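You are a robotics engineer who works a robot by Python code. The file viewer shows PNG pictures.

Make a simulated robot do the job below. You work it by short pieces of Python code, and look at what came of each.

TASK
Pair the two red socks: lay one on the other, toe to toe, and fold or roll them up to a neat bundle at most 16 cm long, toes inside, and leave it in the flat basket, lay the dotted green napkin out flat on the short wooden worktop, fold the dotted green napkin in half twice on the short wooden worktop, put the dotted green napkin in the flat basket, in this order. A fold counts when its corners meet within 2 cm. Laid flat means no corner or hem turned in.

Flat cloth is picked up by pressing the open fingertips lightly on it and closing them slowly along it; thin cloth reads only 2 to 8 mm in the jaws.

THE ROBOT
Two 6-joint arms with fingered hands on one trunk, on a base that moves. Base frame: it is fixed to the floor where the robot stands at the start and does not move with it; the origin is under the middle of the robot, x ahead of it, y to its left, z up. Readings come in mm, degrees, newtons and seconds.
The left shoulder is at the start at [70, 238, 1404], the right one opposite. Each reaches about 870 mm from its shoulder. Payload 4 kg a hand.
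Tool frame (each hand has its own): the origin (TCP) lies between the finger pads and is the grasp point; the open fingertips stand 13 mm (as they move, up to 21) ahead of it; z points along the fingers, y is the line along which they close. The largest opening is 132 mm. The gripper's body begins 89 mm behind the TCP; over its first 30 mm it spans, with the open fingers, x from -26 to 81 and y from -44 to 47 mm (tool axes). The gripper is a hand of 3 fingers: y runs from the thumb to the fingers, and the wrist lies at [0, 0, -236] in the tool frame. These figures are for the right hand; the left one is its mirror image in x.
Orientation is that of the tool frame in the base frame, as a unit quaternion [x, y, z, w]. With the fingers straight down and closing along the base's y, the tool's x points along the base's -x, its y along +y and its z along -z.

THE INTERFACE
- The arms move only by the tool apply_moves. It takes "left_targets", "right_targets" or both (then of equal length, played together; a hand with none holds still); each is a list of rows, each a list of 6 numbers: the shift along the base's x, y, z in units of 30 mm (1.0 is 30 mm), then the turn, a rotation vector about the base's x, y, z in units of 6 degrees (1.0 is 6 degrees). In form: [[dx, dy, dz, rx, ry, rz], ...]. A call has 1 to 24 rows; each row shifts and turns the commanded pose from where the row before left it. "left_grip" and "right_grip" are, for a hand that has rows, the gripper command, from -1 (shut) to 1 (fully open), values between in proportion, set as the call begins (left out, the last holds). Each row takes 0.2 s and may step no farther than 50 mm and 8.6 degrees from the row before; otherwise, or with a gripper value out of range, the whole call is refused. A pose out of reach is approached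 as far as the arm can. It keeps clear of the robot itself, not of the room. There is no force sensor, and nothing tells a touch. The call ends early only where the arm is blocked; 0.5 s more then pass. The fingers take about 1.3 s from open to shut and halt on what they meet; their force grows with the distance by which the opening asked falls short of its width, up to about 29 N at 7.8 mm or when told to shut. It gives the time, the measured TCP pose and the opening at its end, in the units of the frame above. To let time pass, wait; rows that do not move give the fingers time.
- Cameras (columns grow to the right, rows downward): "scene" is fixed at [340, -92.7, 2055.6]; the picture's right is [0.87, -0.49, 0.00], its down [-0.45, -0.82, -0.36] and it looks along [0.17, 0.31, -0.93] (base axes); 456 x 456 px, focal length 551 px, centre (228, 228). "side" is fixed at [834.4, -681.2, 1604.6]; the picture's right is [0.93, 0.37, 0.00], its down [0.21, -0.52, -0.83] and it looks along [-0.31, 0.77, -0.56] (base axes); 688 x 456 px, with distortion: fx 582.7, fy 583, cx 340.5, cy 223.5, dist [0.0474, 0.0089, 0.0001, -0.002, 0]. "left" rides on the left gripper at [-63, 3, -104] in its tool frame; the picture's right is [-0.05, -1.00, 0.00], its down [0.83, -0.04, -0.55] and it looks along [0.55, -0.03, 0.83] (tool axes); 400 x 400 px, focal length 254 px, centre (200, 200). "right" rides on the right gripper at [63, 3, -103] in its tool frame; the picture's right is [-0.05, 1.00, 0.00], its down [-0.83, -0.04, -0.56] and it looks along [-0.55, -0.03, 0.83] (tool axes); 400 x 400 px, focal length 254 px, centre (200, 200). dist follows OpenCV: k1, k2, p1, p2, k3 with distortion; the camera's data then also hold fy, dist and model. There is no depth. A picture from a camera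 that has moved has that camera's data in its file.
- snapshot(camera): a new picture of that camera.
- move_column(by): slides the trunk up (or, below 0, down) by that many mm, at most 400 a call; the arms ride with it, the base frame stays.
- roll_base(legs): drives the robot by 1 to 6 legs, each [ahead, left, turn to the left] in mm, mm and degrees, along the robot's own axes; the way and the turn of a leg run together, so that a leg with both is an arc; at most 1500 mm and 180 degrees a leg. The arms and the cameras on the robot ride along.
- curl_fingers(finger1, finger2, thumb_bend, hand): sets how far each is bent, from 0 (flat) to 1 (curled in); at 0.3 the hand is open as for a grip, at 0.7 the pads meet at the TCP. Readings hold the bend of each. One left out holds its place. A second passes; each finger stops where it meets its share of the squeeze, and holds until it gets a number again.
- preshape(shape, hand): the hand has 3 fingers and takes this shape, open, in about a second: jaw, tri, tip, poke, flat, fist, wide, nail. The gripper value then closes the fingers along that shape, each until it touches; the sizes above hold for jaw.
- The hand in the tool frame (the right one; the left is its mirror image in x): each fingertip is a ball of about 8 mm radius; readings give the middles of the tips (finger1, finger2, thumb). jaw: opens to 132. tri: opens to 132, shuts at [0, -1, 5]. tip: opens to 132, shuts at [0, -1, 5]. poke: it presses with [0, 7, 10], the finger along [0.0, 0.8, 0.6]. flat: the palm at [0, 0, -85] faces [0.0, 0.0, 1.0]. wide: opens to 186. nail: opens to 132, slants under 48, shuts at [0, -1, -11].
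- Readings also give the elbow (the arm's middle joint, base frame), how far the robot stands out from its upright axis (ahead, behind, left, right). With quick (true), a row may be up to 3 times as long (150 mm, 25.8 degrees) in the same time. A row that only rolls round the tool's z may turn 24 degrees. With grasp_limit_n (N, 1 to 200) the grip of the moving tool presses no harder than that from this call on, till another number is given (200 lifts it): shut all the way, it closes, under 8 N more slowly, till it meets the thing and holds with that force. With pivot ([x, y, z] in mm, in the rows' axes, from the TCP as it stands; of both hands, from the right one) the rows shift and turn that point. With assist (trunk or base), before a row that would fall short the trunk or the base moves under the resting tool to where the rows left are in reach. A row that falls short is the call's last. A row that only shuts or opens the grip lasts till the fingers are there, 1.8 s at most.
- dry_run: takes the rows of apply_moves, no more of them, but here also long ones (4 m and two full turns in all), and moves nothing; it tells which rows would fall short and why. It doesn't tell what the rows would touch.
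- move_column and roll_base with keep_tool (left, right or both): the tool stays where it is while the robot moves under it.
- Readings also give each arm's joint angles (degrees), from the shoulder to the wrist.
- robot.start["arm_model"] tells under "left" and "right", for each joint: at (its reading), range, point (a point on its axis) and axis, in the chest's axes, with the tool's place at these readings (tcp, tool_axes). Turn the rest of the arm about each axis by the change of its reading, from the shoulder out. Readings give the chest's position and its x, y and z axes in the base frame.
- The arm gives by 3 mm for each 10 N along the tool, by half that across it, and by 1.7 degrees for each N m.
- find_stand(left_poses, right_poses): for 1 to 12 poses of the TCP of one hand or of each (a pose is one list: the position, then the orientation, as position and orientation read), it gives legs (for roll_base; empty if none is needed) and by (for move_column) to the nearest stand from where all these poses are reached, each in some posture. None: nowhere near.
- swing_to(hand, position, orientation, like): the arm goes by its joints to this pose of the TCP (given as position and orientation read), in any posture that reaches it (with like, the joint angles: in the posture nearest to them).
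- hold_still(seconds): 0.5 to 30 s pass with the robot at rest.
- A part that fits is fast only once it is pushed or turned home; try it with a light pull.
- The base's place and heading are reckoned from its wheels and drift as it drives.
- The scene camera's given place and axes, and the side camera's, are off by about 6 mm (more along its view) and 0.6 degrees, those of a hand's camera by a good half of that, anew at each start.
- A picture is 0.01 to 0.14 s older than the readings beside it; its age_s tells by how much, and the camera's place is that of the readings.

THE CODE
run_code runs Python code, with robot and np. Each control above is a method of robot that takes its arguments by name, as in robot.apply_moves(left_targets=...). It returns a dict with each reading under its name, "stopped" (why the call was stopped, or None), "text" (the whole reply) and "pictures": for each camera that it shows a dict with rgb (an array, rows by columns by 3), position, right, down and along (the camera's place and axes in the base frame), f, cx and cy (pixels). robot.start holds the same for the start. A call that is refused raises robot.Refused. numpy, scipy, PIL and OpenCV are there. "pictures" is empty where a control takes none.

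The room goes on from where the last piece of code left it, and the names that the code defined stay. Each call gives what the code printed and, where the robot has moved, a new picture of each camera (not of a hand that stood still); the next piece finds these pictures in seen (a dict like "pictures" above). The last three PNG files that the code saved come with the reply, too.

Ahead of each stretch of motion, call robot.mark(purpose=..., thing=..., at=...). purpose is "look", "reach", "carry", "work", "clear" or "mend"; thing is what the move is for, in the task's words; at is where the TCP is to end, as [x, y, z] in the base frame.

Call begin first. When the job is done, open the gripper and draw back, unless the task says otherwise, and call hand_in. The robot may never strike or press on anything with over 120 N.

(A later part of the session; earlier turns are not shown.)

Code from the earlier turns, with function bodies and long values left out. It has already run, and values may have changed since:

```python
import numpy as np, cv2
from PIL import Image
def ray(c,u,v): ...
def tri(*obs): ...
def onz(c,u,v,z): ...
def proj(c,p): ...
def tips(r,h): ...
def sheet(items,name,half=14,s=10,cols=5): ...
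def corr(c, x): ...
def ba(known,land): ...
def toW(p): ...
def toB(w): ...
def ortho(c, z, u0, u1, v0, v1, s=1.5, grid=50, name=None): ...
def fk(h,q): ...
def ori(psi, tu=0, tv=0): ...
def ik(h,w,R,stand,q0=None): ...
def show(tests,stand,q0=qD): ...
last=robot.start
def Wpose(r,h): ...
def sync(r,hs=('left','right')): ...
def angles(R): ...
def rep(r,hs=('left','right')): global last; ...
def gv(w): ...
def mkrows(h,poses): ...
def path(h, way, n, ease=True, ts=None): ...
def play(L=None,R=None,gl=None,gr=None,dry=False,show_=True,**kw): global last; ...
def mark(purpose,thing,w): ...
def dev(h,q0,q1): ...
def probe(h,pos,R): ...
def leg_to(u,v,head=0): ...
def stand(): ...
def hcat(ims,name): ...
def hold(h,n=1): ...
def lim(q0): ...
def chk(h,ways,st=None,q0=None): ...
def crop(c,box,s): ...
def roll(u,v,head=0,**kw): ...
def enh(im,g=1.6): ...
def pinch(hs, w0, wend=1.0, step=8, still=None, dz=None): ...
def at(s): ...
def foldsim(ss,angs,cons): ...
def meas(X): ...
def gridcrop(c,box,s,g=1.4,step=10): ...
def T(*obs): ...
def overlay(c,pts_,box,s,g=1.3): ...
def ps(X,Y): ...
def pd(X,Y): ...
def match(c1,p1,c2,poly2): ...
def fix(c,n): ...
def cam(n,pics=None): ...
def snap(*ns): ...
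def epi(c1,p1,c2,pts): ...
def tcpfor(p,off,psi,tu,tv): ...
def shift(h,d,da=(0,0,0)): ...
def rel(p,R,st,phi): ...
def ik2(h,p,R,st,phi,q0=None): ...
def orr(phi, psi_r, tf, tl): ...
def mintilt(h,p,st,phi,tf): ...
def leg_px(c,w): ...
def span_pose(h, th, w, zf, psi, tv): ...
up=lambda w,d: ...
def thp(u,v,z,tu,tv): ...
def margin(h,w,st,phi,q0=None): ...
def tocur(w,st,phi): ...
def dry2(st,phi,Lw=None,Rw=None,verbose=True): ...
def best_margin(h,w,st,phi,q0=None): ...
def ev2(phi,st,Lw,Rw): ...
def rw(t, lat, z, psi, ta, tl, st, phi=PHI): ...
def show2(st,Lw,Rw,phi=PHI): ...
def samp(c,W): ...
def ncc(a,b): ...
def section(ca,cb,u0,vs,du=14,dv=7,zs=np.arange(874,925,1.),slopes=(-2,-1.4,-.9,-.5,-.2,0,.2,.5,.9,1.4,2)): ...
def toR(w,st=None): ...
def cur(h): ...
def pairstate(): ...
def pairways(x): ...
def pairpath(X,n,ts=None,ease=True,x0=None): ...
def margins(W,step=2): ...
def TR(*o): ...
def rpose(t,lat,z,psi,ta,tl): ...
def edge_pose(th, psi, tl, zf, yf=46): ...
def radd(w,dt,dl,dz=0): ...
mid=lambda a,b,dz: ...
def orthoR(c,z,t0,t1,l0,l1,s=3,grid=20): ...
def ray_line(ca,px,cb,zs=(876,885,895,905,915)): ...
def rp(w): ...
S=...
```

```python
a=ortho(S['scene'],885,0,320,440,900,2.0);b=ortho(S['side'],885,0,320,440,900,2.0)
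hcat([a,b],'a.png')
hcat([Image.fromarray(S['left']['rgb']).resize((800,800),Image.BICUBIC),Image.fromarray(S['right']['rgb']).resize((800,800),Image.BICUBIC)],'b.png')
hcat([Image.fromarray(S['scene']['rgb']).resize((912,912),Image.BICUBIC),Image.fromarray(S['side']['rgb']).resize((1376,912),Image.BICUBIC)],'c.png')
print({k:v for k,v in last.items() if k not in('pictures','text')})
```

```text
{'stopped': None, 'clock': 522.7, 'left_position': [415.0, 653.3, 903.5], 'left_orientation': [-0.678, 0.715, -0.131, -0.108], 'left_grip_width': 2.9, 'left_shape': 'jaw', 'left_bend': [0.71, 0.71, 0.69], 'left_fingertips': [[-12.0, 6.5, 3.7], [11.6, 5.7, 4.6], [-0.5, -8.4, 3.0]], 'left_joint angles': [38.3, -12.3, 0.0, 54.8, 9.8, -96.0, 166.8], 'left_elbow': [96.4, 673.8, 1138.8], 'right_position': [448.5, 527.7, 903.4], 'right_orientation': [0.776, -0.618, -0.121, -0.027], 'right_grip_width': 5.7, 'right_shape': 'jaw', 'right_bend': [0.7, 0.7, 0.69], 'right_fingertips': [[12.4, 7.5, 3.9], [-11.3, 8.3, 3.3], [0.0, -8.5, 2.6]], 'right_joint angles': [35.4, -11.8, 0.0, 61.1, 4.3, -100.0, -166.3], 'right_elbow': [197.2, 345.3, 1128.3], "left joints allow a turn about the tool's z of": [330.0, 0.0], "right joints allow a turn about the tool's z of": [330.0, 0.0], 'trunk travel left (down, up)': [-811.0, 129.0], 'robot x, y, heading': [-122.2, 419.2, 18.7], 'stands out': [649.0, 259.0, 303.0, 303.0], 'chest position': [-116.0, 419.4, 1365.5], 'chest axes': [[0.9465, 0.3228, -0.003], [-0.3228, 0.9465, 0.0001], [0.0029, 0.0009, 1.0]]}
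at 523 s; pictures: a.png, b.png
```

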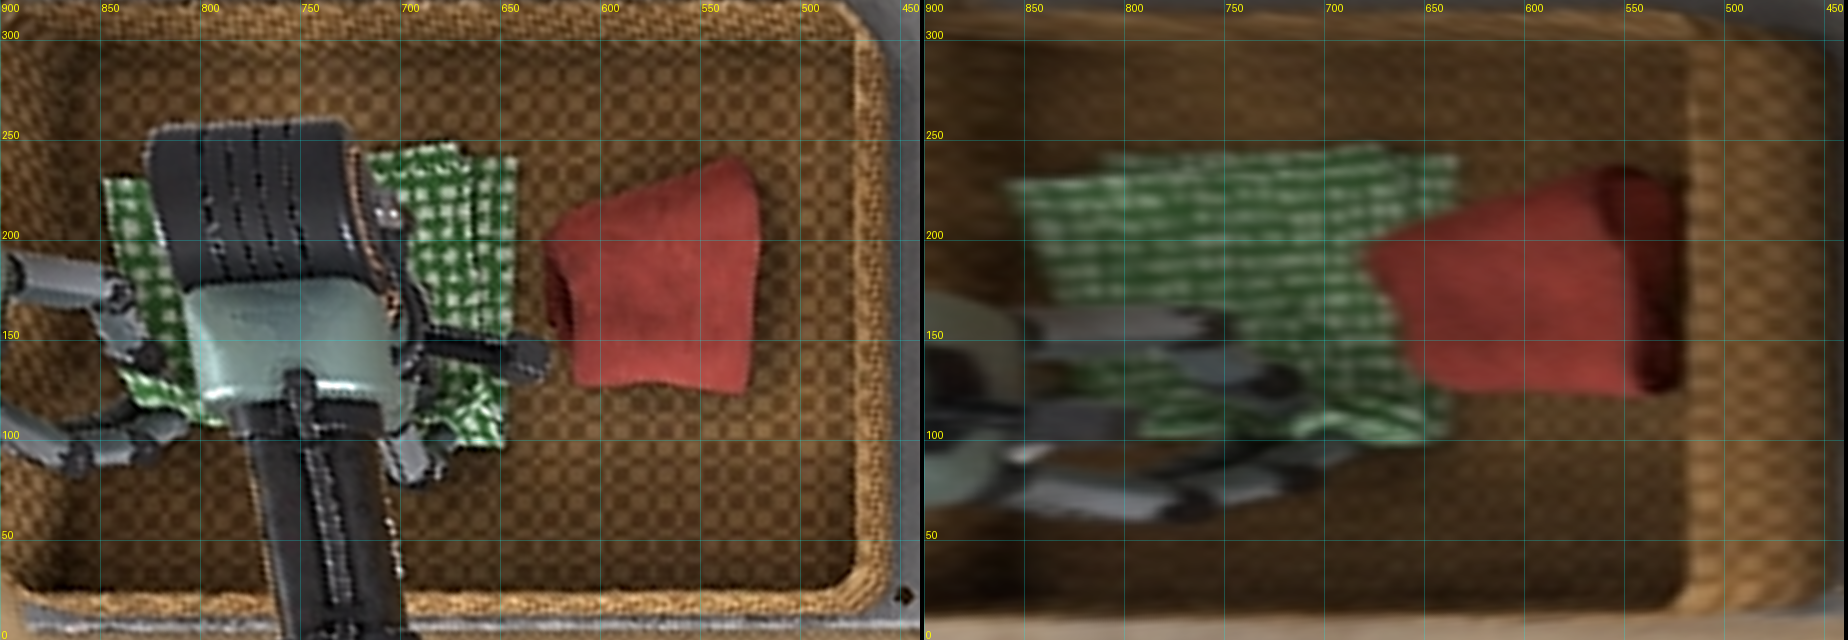

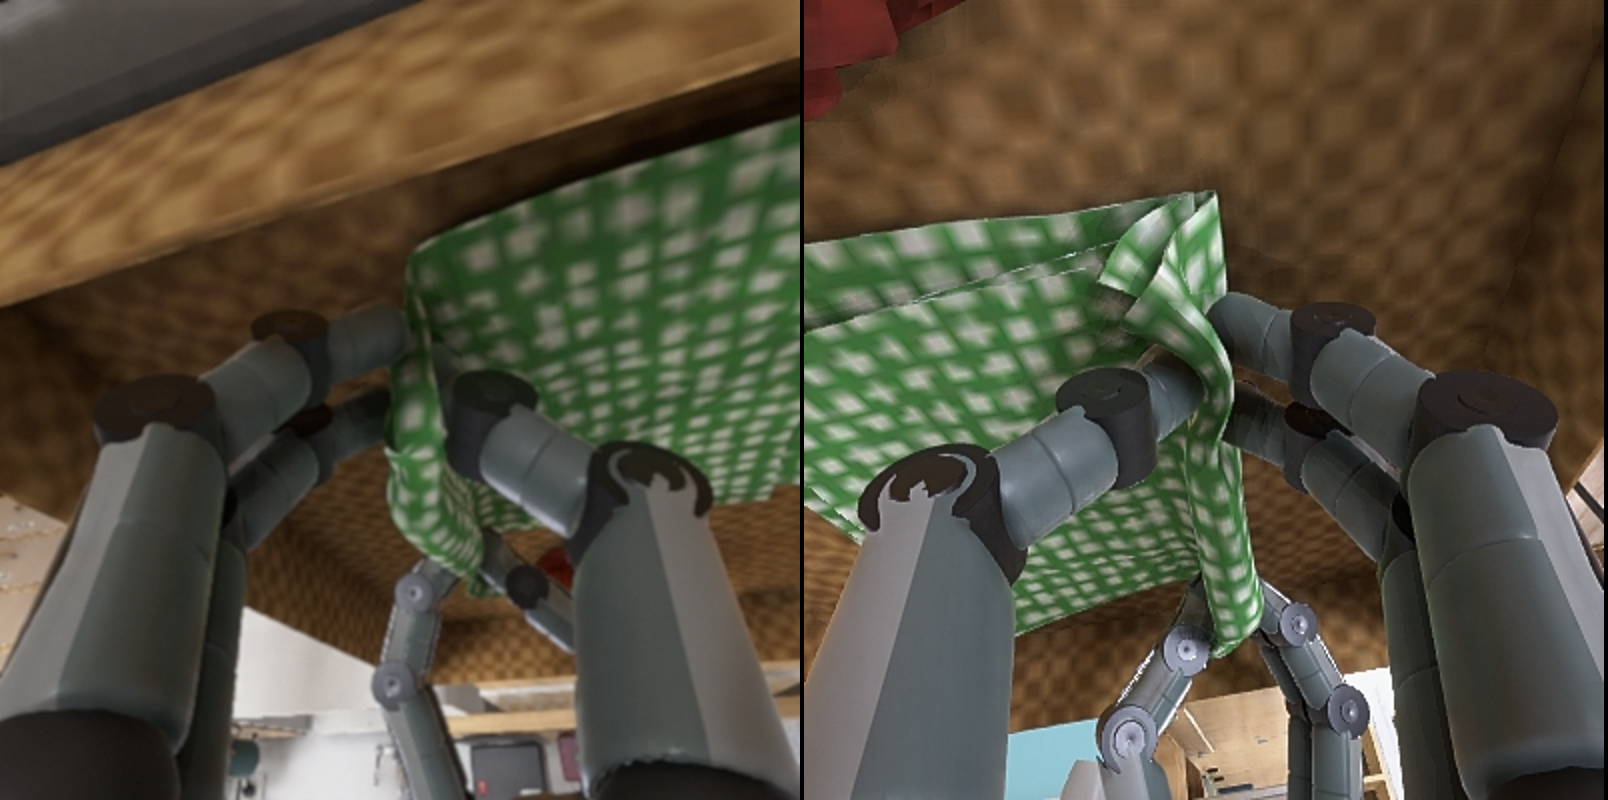

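```python
s,ph=stand();q0=last['left_joint angles']
OF=np.array([0,74,5.])
for psi in(0,15,30):
  for tu in (6,12):
    for (v,tv) in((850,-15),(850,-18),(822,-22),(822,-25)):
        w=tcpfor((205,v,889),OF,psi,tu,tv)
        q,e,m=best_margin('left',w,s,ph,q0)
        wr=np.array(w[:3])+ori(*w[3:]).apply([0,0,-236])
        f=[(np.array(w[:3])+ori(*w[3:]).apply(o)).round(0) for o in([12,74,5],[-12,74,5],[0,-75,4])]
        print(psi,tu,v,tv,np.round(w[:3]),'wrist',toR(tuple(wr)+(0,0,0))[:3].round(0),q.round(0),round(e,1),round(m,1),f)
```

```text
0 6 850 -15 [204. 780. 913.] wrist [ 645.   79. 1140.] [ 63. -14.   0.  11.   8. -66.  99.] 1.0 3.6 [array([193., 850., 888.]), array([217., 850., 890.]), array([203., 706., 928.])]
0 6 850 -18 [203. 781. 917.] wrist [ 645.   92. 1140.] [ 59. -13.   0.  19.  10. -70.  97.] 0.0 4.6 [array([193., 850., 888.]), array([217., 850., 890.]), array([202., 709., 936.])]
0 6 822 -22 [203. 755. 921.] wrist [ 645.   82. 1139.] [ 63. -14.   0.  11.  15. -65.  96.] 0.7 3.8 [array([193., 822., 888.]), array([217., 822., 890.]), array([202., 684., 946.])]
0 6 822 -25 [203. 757. 925.] wrist [ 645.   95. 1137.] [ 59. -13.   0.  18.  18. -69.  94.] 0.0 4.9 [array([193., 822., 888.]), array([217., 822., 890.]), array([202., 687., 953.])]
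0 12 850 -15 [202. 780. 913.] wrist [ 619.   79. 1136.] [ 47. -16.   0.  40.   2. -73.  99.] 0.0 1.4 [array([193., 850., 886.]), array([217., 850., 891.]), array([201., 706., 928.])]
0 12 850 -18 [202. 781. 916.] wrist [ 619.   92. 1136.] [ 46. -15.   0.  42.   6. -74.  97.] 0.0 2.5 [array([193., 850., 886.]), array([217., 850., 891.]), array([200., 709., 936.])]
0 12 822 -22 [201. 755. 921.] wrist [ 619.   81. 1135.] [ 47. -16.   0.  40.  10. -72.  97.] 0.0 1.6 [array([193., 821., 887.]), array([217., 822., 891.]), array([199., 684., 945.])]
0 12 822 -25 [201. 757. 924.] wrist [ 619.   94. 1133.] [ 46. -14.   0.  42.  13. -73.  96.] 0.0 2.7 [array([193., 821., 887.]), array([217., 823., 891.]), array([198., 687., 952.])]
15 6 850 -15 [223. 782. 914.] wrist [ 664.   81. 1141.] [ 63. -14.   0.  11.   8. -64. 113.] 12.5 4.1 [array([193., 847., 889.]), array([217., 853., 889.]), array([241., 712., 931.])]
15 6 850 -18 [222. 784. 918.] wrist [ 664.   94. 1141.] [ 63. -13.   0.  11.  12. -64. 111.] 10.5 5.2 [array([193., 847., 889.]), array([217., 853., 889.]), array([241., 714., 938.])]
15 6 822 -22 [222. 758. 922.] wrist [ 664.   84. 1140.] [ 63. -14.   0.  11.  16. -63. 110.] 12.2 4.3 [array([193., 819., 889.]), array([217., 825., 889.]), array([240., 690., 948.])]
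15 6 822 -25 [222. 760. 926.] wrist [ 664.   97. 1138.] [ 63. -13.   0.  11.  20. -63. 108.] 10.7 5.4 [array([193., 819., 889.]), array([217., 825., 889.]), array([240., 693., 955.])]
15 12 850 -15 [221. 783. 916.] wrist [ 638.   82. 1139.] [ 55. -15.   0.  25.   5. -67. 114.] 0.0 3.4 [array([194., 847., 887.]), array([216., 853., 891.]), array([239., 712., 935.])]
15 12 850 -18 [220. 784. 920.] wrist [ 638.   95. 1139.] [ 53. -13.   0.  29.   8. -69. 112.] 0.0 4.3 [array([194., 847., 888.]), array([216., 853., 890.]), array([238., 715., 942.])]
15 12 822 -22 [220. 758. 924.] wrist [ 638.   84. 1138.] [ 55. -14.   0.  26.  12. -66. 111.] 0.0 3.6 [array([194., 819., 888.]), array([216., 825., 890.]), array([237., 690., 951.])]
15 12 822 -25 [220. 760. 927.] wrist [ 638.   97. 1136.] [ 53. -13.   0.  29.  16. -68. 109.] 0.0 4.6 [array([193., 819., 888.]), array([216., 825., 890.]), array([236., 694., 958.])]
30 6 850 -15 [240. 790. 914.] wrist [ 682.   88. 1141.] [ 63. -13.   0.  11.   9. -62. 127.] 22.9 5.0 [array([195., 844., 889.]), array([215., 856., 889.]), array([277., 727., 931.])]
30 6 850 -18 [240. 791. 917.] wrist [ 682.  101. 1140.] [ 64. -12.   0.  11.  12. -62. 125.] 21.1 6.0 [array([195., 844., 890.]), array([215., 856., 888.]), array([277., 729., 937.])]
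30 6 822 -22 [240. 765. 921.] wrist [ 682.   91. 1139.] [ 63. -13.   0.  11.  16. -61. 125.] 23.0 5.1 [array([195., 816., 890.]), array([215., 828., 888.]), array([276., 704., 946.])]
30 6 822 -25 [240. 767. 924.] wrist [ 682.  104. 1137.] [ 63. -12.   0.  11.  20. -61. 122.] 21.7 6.1 [array([195., 816., 890.]), array([216., 828., 888.]), array([276., 707., 952.])]
30 12 850 -15 [238. 790. 918.] wrist [ 656.   89. 1141.] [ 63. -13.   0.  11.   8. -59. 127.] 6.2 4.6 [array([195., 844., 888.]), array([215., 856., 890.]), array([274., 728., 938.])]
30 12 850 -18 [238. 792. 921.] wrist [ 656.  102. 1140.] [ 63. -12.   0.  11.  12. -59. 125.] 4.4 5.8 [array([195., 844., 889.]), array([215., 856., 889.]), array([273., 730., 945.])]
30 12 822 -22 [238. 766. 925.] wrist [ 656.   91. 1139.] [ 63. -13.   0.  11.  16. -58. 124.] 6.3 4.8 [array([195., 816., 889.]), array([215., 828., 889.]), array([273., 706., 953.])]
30 12 822 -25 [237. 768. 928.] wrist [ 656.  104. 1137.] [ 63. -12.   0.  11.  20. -59. 121.] 4.9 6.0 [array([195., 816., 889.]), array([215., 828., 889.]), array([272., 709., 959.])]
at 523 s; pictures: none, as the robot has not moved
```

```python
w0=cur('left')
w1=(87,808,902,69,-3,-19)
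w2=(84,806,930,66,0,-19)
mark('clear','dotted green napkin',w2)
L=path('left',[w1],6)
t=play(L,dry=True)
if 'every row' in t['text']:
    play(L,gl=28,grasp_limit_n=12)
    snap('left','scene','side')
    hcat([Image.fromarray(S['left']['rgb']).resize((800,800),Image.BICUBIC),ortho(S['scene'],885,0,320,600,900,2.5)],'a.png')
```

```text
left hand would fall short: row 5, 6 (row 5: the arm would meet the robot's body; short by 5.0 mm and 0.0 degrees; the last pose is in reach with the trunk moved by 50.0 mm; with assist the robot looks for a place from which the rows are in reach)
left fingertips at the last pose, as now bent (base frame): [[380.0, 652.0, 895.0], [379.0, 629.0, 902.0], [394.0, 640.0, 901.0]]
at 523 s; pictures: scene, side
```

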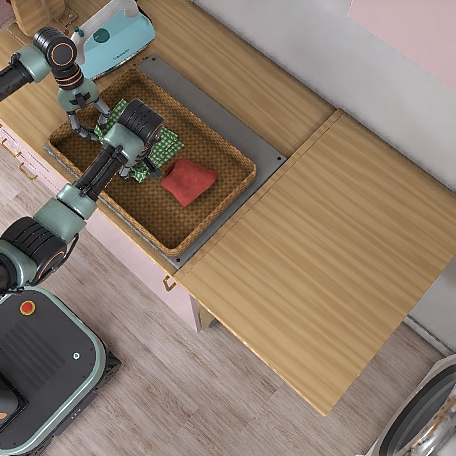

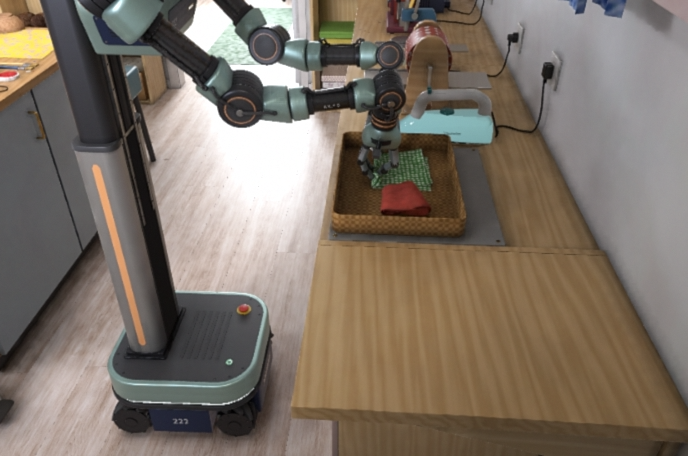

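```python
for w1 in [(88,809,902,68,-11,-19),(88,809,902,68,-10,-21),(88,810,902,68,-8,-22),(88,810,902,67,-12,-21)]:
    L=path('left',[w1],6);print(w1);t=play(L,dry=True)
    for off in([-12,22,9],[12,22,9],[0,-23,8]): print((np.array(w1[:3])+ori(*w1[3:]).apply(off)).round(0))
```

```text
(88, 809, 902, 68, -11, -19)
every row is in reach
left fingertips at the last pose, as now bent (base frame): [[380.0, 653.0, 895.0], [379.0, 630.0, 903.0], [394.0, 641.0, 900.0]]
[ 70. 825. 890.]
[ 62. 804. 899.]
[108. 798. 893.]
(88, 809, 902, 68, -10, -21)
every row is in reach
left fingertips at the last pose, as now bent (base frame): [[380.0, 653.0, 895.0], [379.0, 630.0, 903.0], [394.0, 641.0, 900.0]]
[ 70. 824. 890.]
[ 62. 804. 899.]
[108. 797. 894.]
(88, 810, 902, 68, -8, -22)
every row is in reach
left fingertips at the last pose, as now bent (base frame): [[380.0, 654.0, 895.0], [379.0, 631.0, 903.0], [394.0, 642.0, 900.0]]
[ 71. 825. 889.]
[ 62. 805. 898.]
[108. 798. 895.]
(88, 810, 902, 67, -12, -21)
every row is in reach
left fingertips at the last pose, as now bent (base frame): [[380.0, 654.0, 895.0], [379.0, 631.0, 904.0], [394.0, 642.0, 900.0]]
[ 70. 826. 890.]
[ 62. 805. 900.]
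[107. 798. 894.]
at 523 s; pictures: scene, side
```

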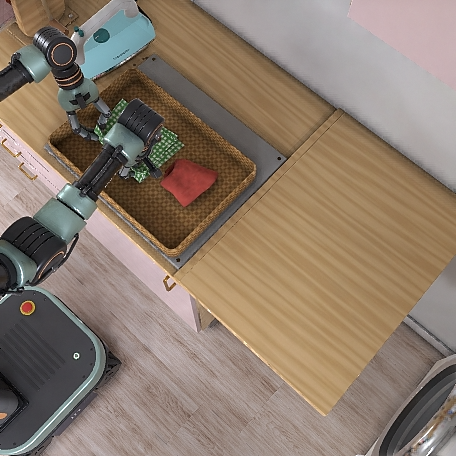

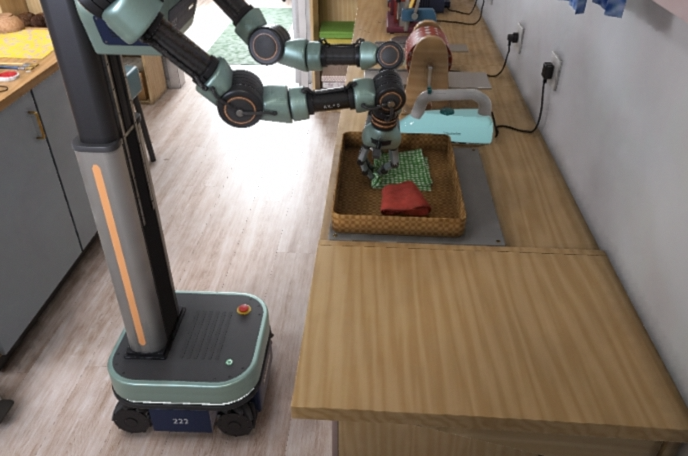

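```python
w1=(87,809,905,68,-10,-21)
mark('clear','dotted green napkin',w1)
L=path('left',[w1],6)
t=play(L,dry=True)
if 'every row' in t['text']:
    play(L,gl=28,grasp_limit_n=200)
    snap('left','scene','side','right')
    hcat([Image.fromarray(S['left']['rgb']).resize((800,800),Image.BICUBIC),Image.fromarray(S['right']['rgb']).resize((800,800),Image.BICUBIC)],'a.png')
    hcat([ortho(S['scene'],885,0,320,600,900,2.5),ortho(S['side'],885,0,320,600,900,2.5)],'b.png')
    print(last['right_grip_width'])
```

```text
every row is in reach
left fingertips at the last pose, as now bent (base frame): [[379.0, 653.0, 898.0], [378.0, 630.0, 906.0], [393.0, 641.0, 903.0]]
t 524.4 stopped None chest [-458.3  748.1 1365.5]
  left [ 86.8 808.9 907.7] [ 68.3 -10.2 -20.9] err [-0.2 -0.1  2.7] w 26.8 q [35, -12, 0, 59, 12, -103, 167] bend [0.61, 0.62, 0.62]
     tips [[69.4, 825.7, 898.4], [60.7, 805.4, 907.1], [106.7, 799.4, 903.3]]
5.6
at 524 s; pictures: scene, left, side, a.png, b.png
```

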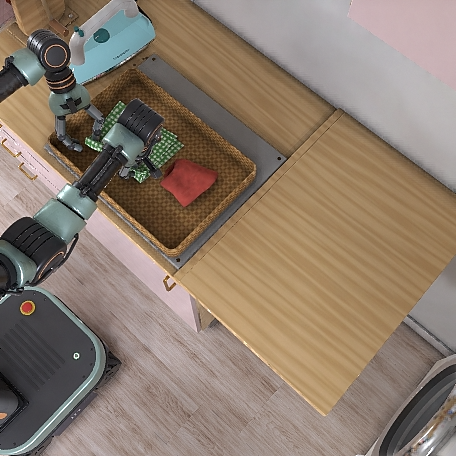

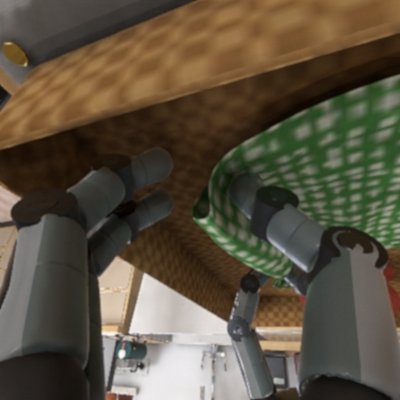

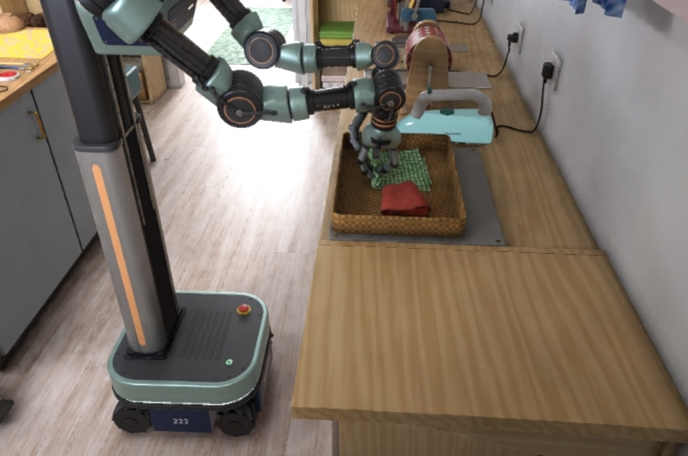

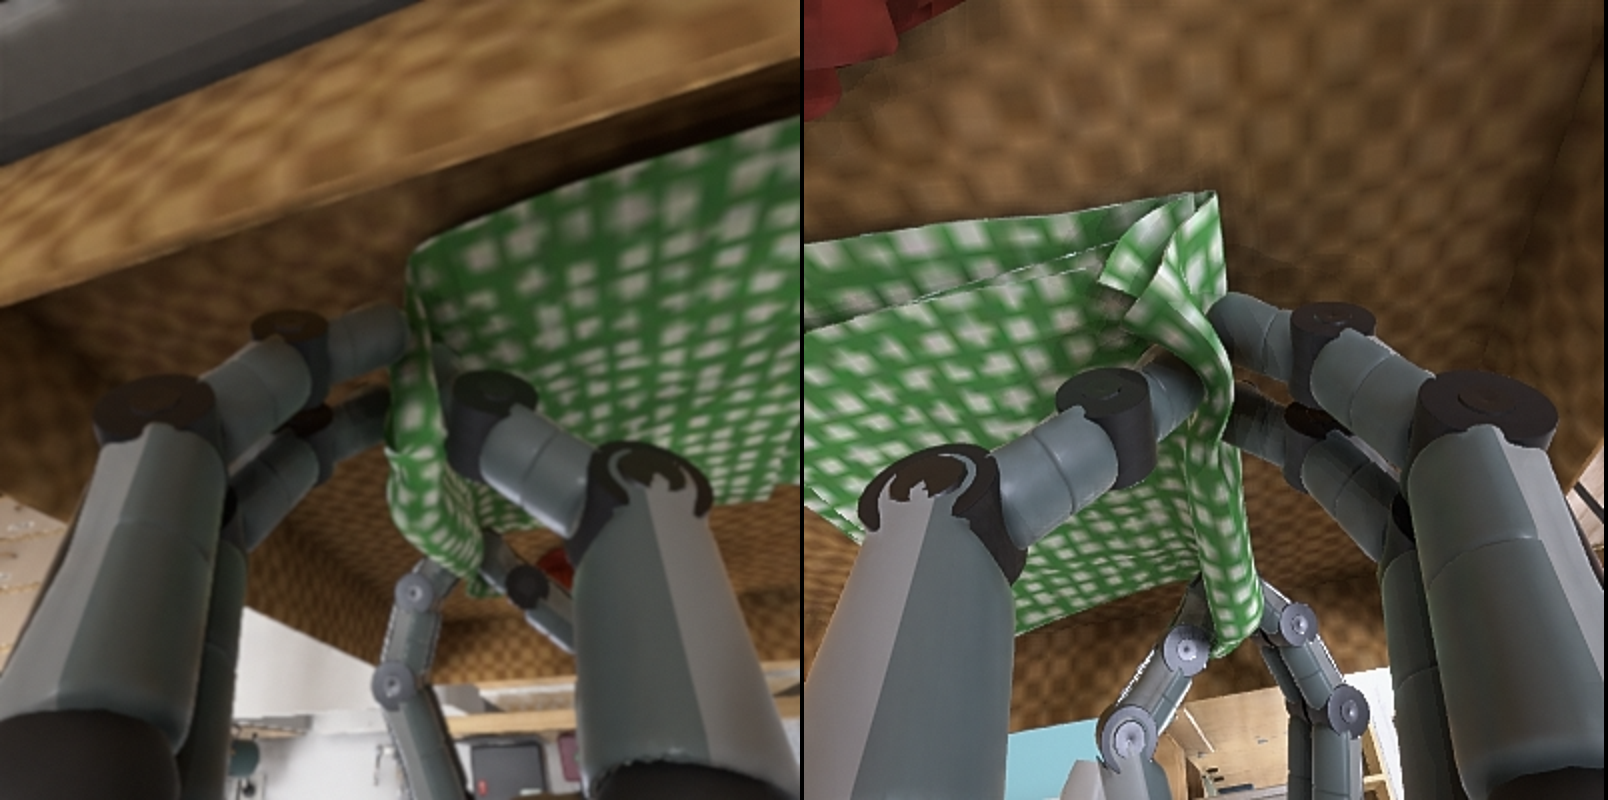

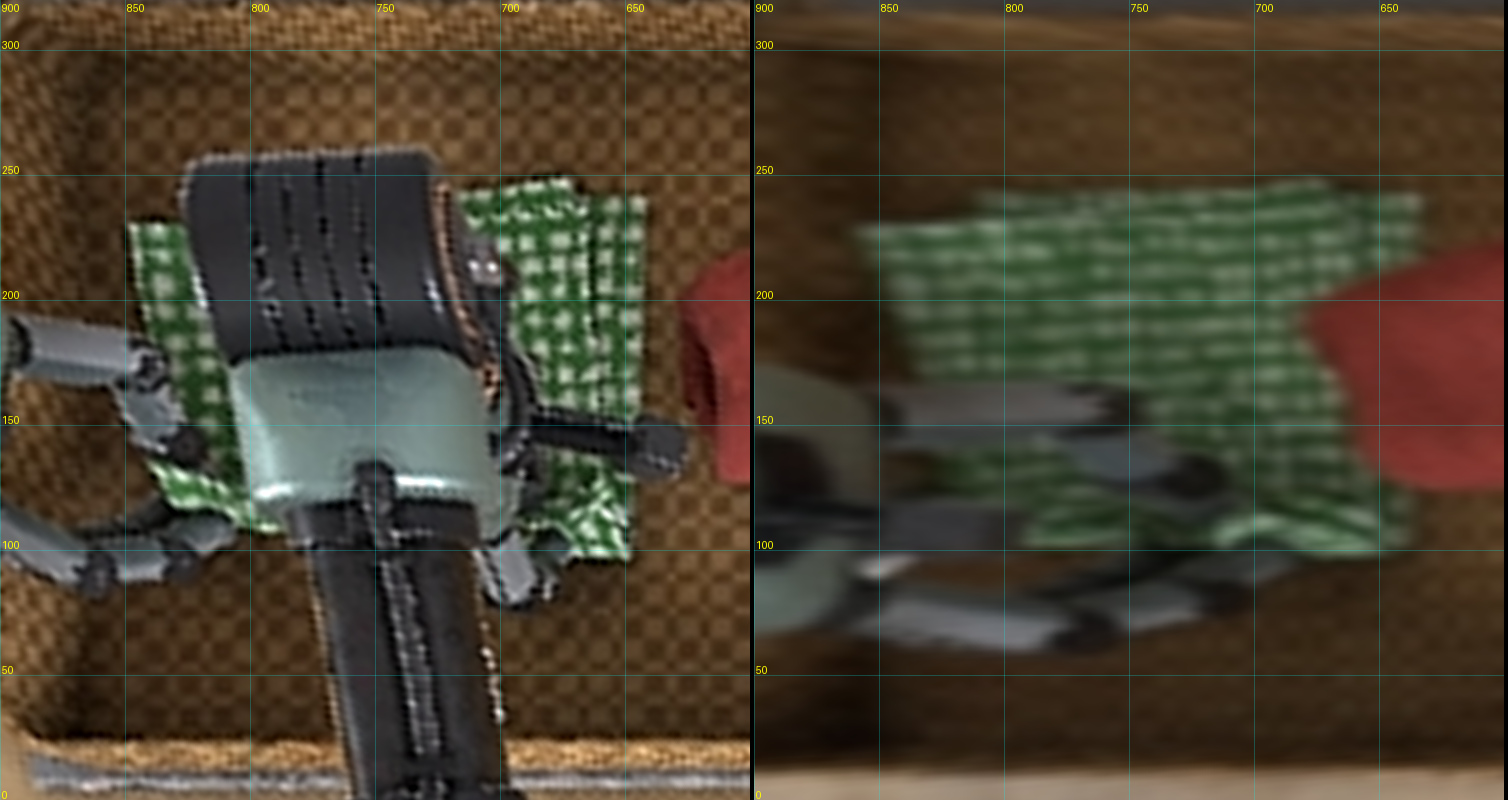

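```python
S=snap('left','scene','side','right') or S
hcat([Image.fromarray(S['left']['rgb']).resize((800,800),Image.BICUBIC),Image.fromarray(S['right']['rgb']).resize((800,800),Image.BICUBIC)],'a.png')
hcat([ortho(S['scene'],885,0,320,600,920,2.5),ortho(S['side'],885,0,320,600,920,2.5)],'b.png')
hcat([gridcrop(S['scene'],(30,70,170,200),6),gridcrop(S['side'],(325,105,445,215),7)],'c.png')
```

```text
at 524 s; pictures: a.png, b.png, c.png
```

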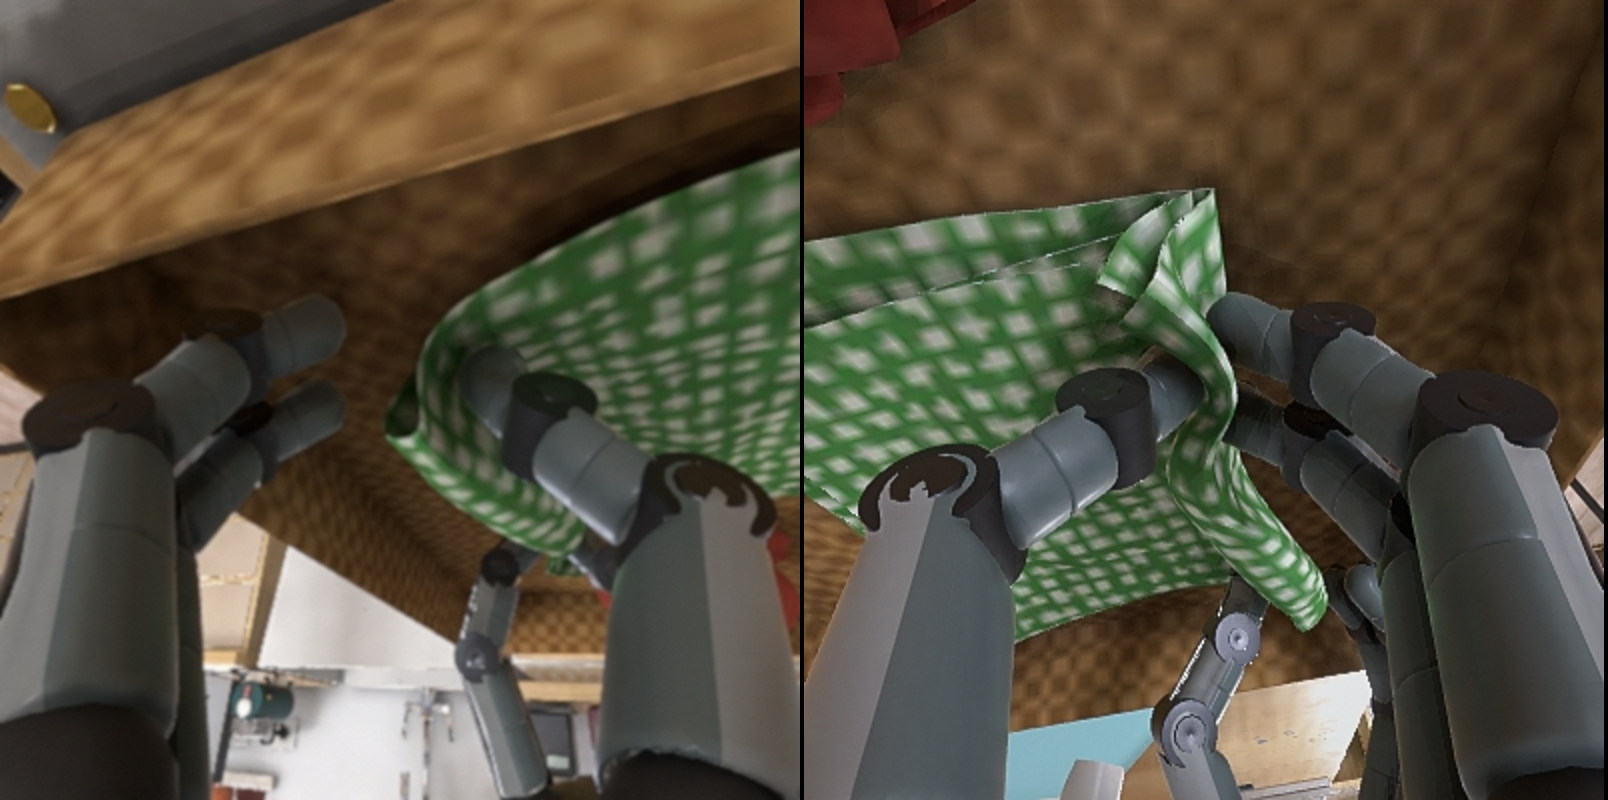

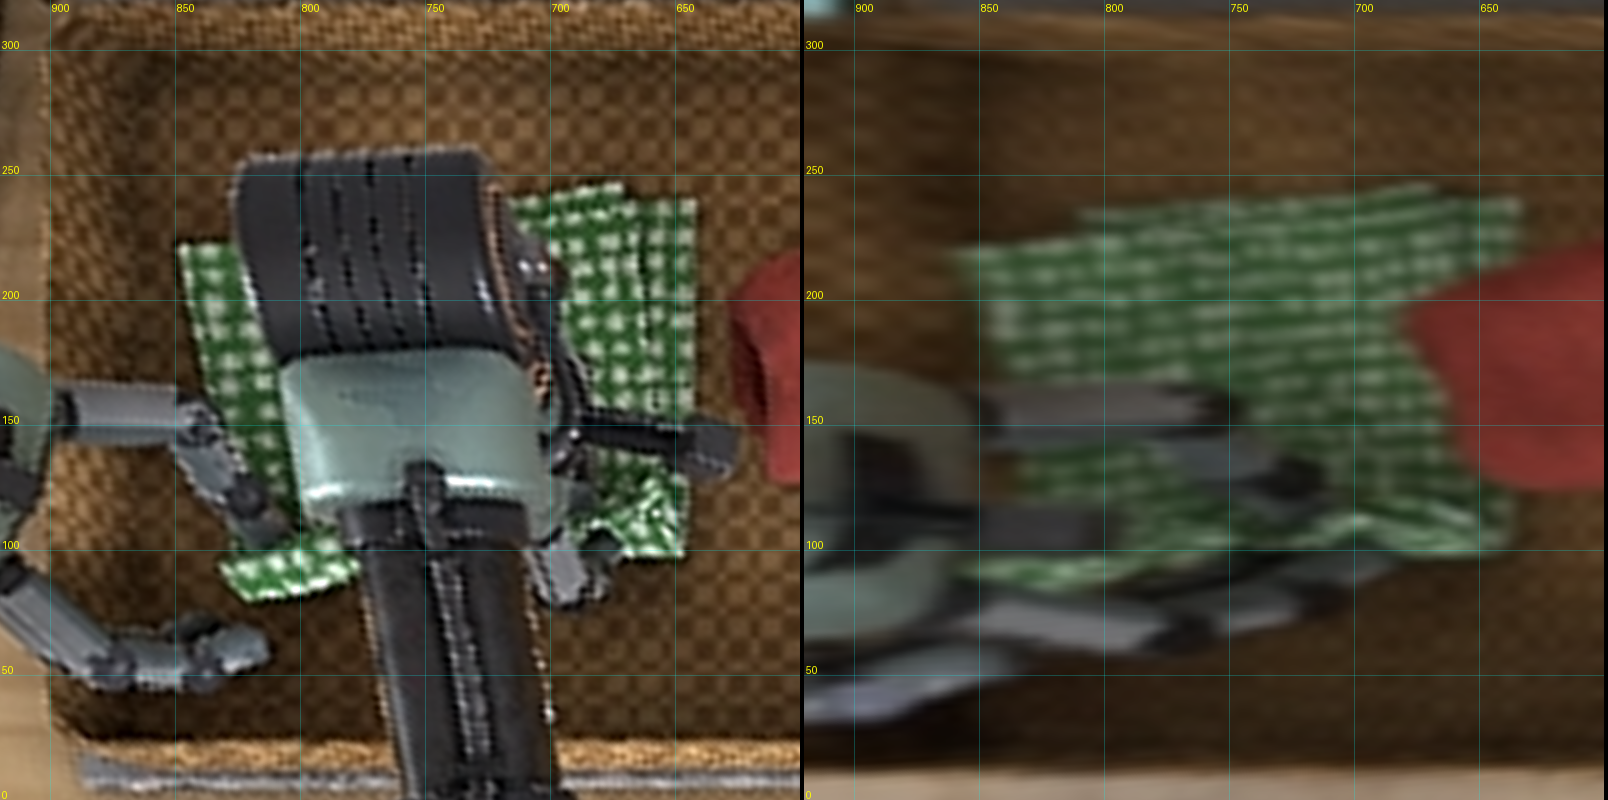

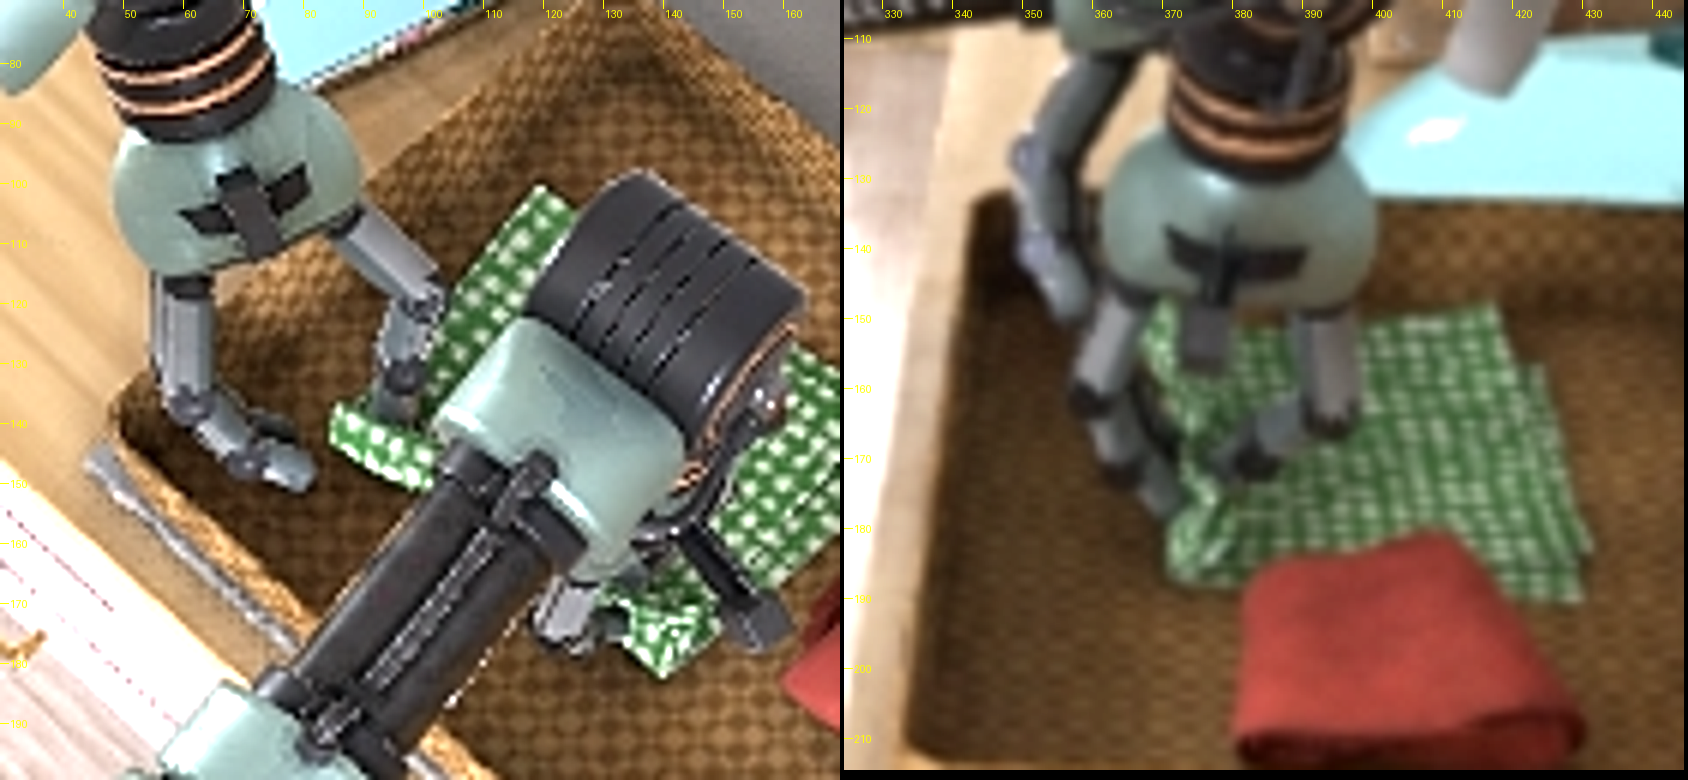

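```python
wl=(112,803,944,68,-10,-19)
wr=(186,655,946,76,4,5)
L=path('left',[(88,808,922,68,-10,-21),(96,806,940,68,-10,-20),wl],10)
R=path('right',[(113,679,915,85,-5,13),(120,676,935,84,-3,12),(145,668,946,81,0,9),wr],10)
mark('reach','dotted green napkin',wr)
t=play(L,R,dry=True)
if 'every row' in t['text']:
    play(L,R,gr=132,grasp_limit_n=200)
    S=snap('left','scene','side','right')
    hcat([Image.fromarray(S['left']['rgb']).resize((800,800),Image.BICUBIC),Image.fromarray(S['right']['rgb']).resize((800,800),Image.BICUBIC)],'a.png')
    hcat([ortho(S['scene'],885,0,320,600,920,2.5),ortho(S['side'],885,0,320,600,920,2.5)],'b.png')
```

```text
every row is in reach
left fingertips at the last pose, as now bent (base frame): [[389.0, 656.0, 937.0], [388.0, 633.0, 945.0], [434.0, 641.0, 940.0]]
right fingertips at the last pose, as now bent (base frame): [[519.0, 514.0, 941.0], [518.0, 538.0, 943.0], [535.0, 527.0, 945.0]]
t 526.9 stopped None chest [-458.4  749.1 1365.3]
  left [112.  803.6 946.1] [ 67.9 -10.1 -19. ] err [0.  0.6 2.1] w 26.8 q [42, -13, 0, 56, 11, -105, 168] bend [0.61, 0.62, 0.62]
     tips [[94.9, 820.8, 937.3], [86.0, 800.3, 945.3], [132.0, 794.1, 941.4]]
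  right [188.4 655.5 948.2] [75.8  4.   4.7] err [2.4 0.5 2.2] w 131.8 q [45, -12, 0, 53, -4, -94, -157] bend [0.3, 0.3, 0.3]
     tips [[115.1, 662.9, 938.6], [119.1, 686.1, 940.8], [261.1, 637.8, 947.8]]
at 527 s; pictures: scene, right, left, side, a.png, b.png
```

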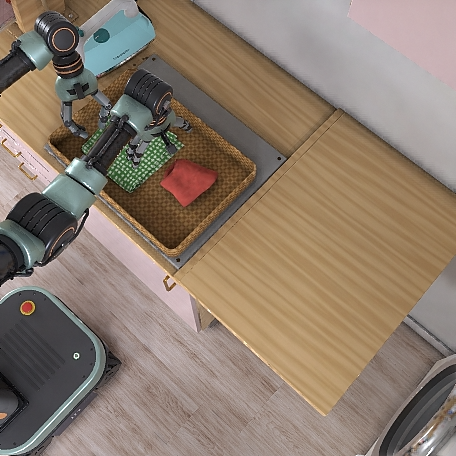

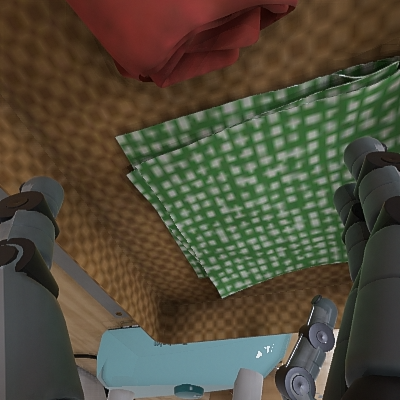

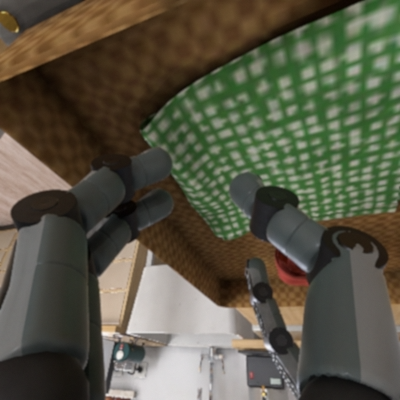

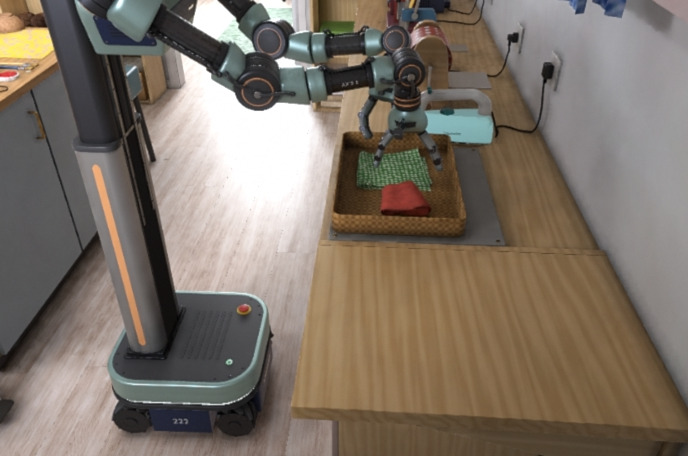

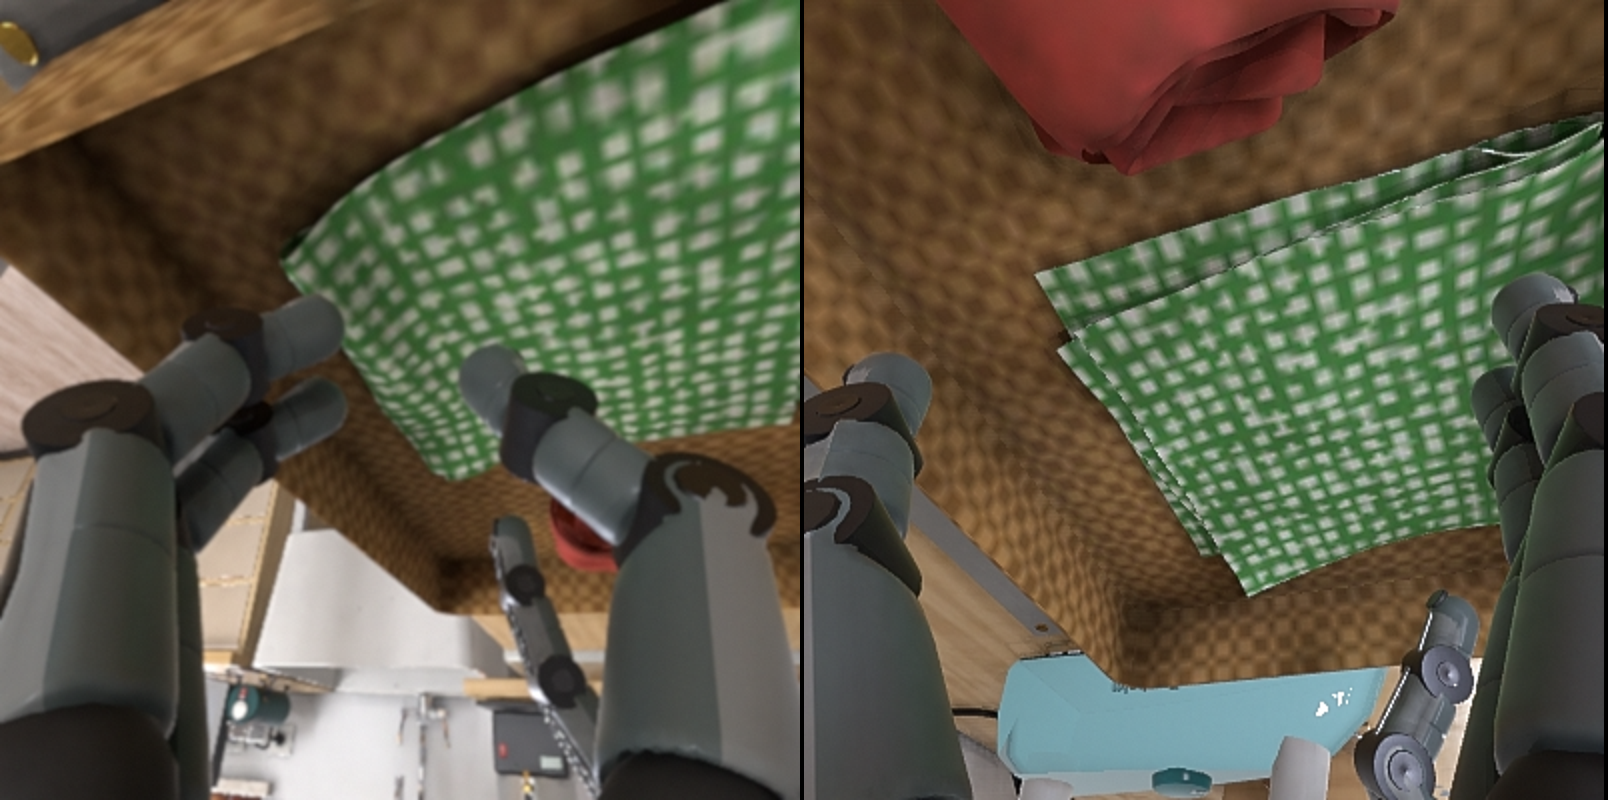

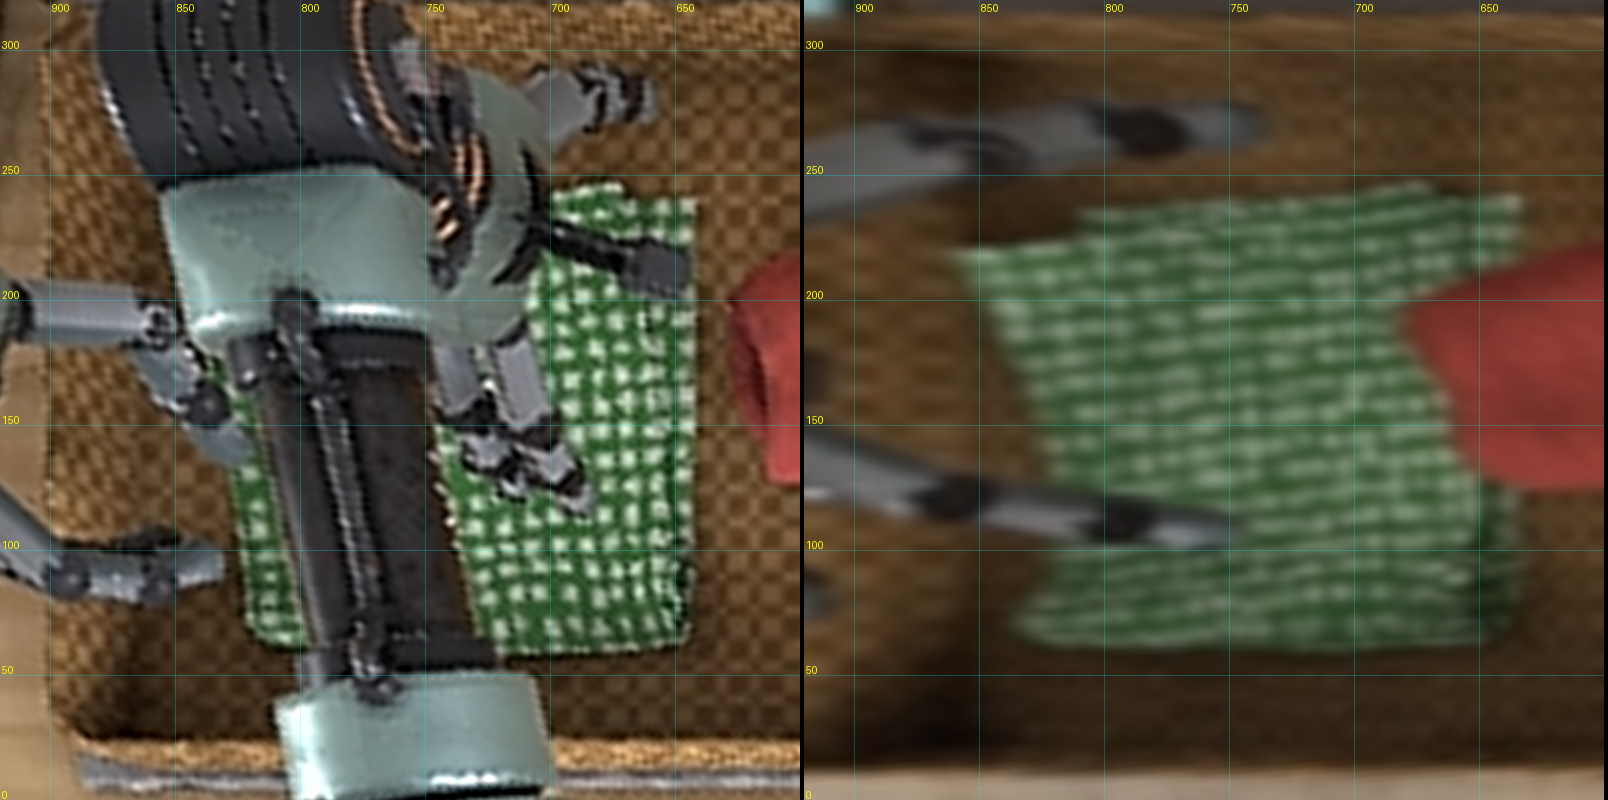

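```python
hcat([gridcrop(S['right'],(100,120,250,310),5),gridcrop(S['side'],(350,140,440,200),10)],'a.png')
hcat([ortho(S['right'],882,40,280,600,880,3),ortho(S['left'],886,40,280,600,880,3)],'b.png')
hcat([gridcrop(S['scene'],(70,110,200,205),8),gridcrop(S['left'],(125,90,245,250),5)],'c.png')
```

```text
at 527 s; pictures: a.png, b.png, c.png
```

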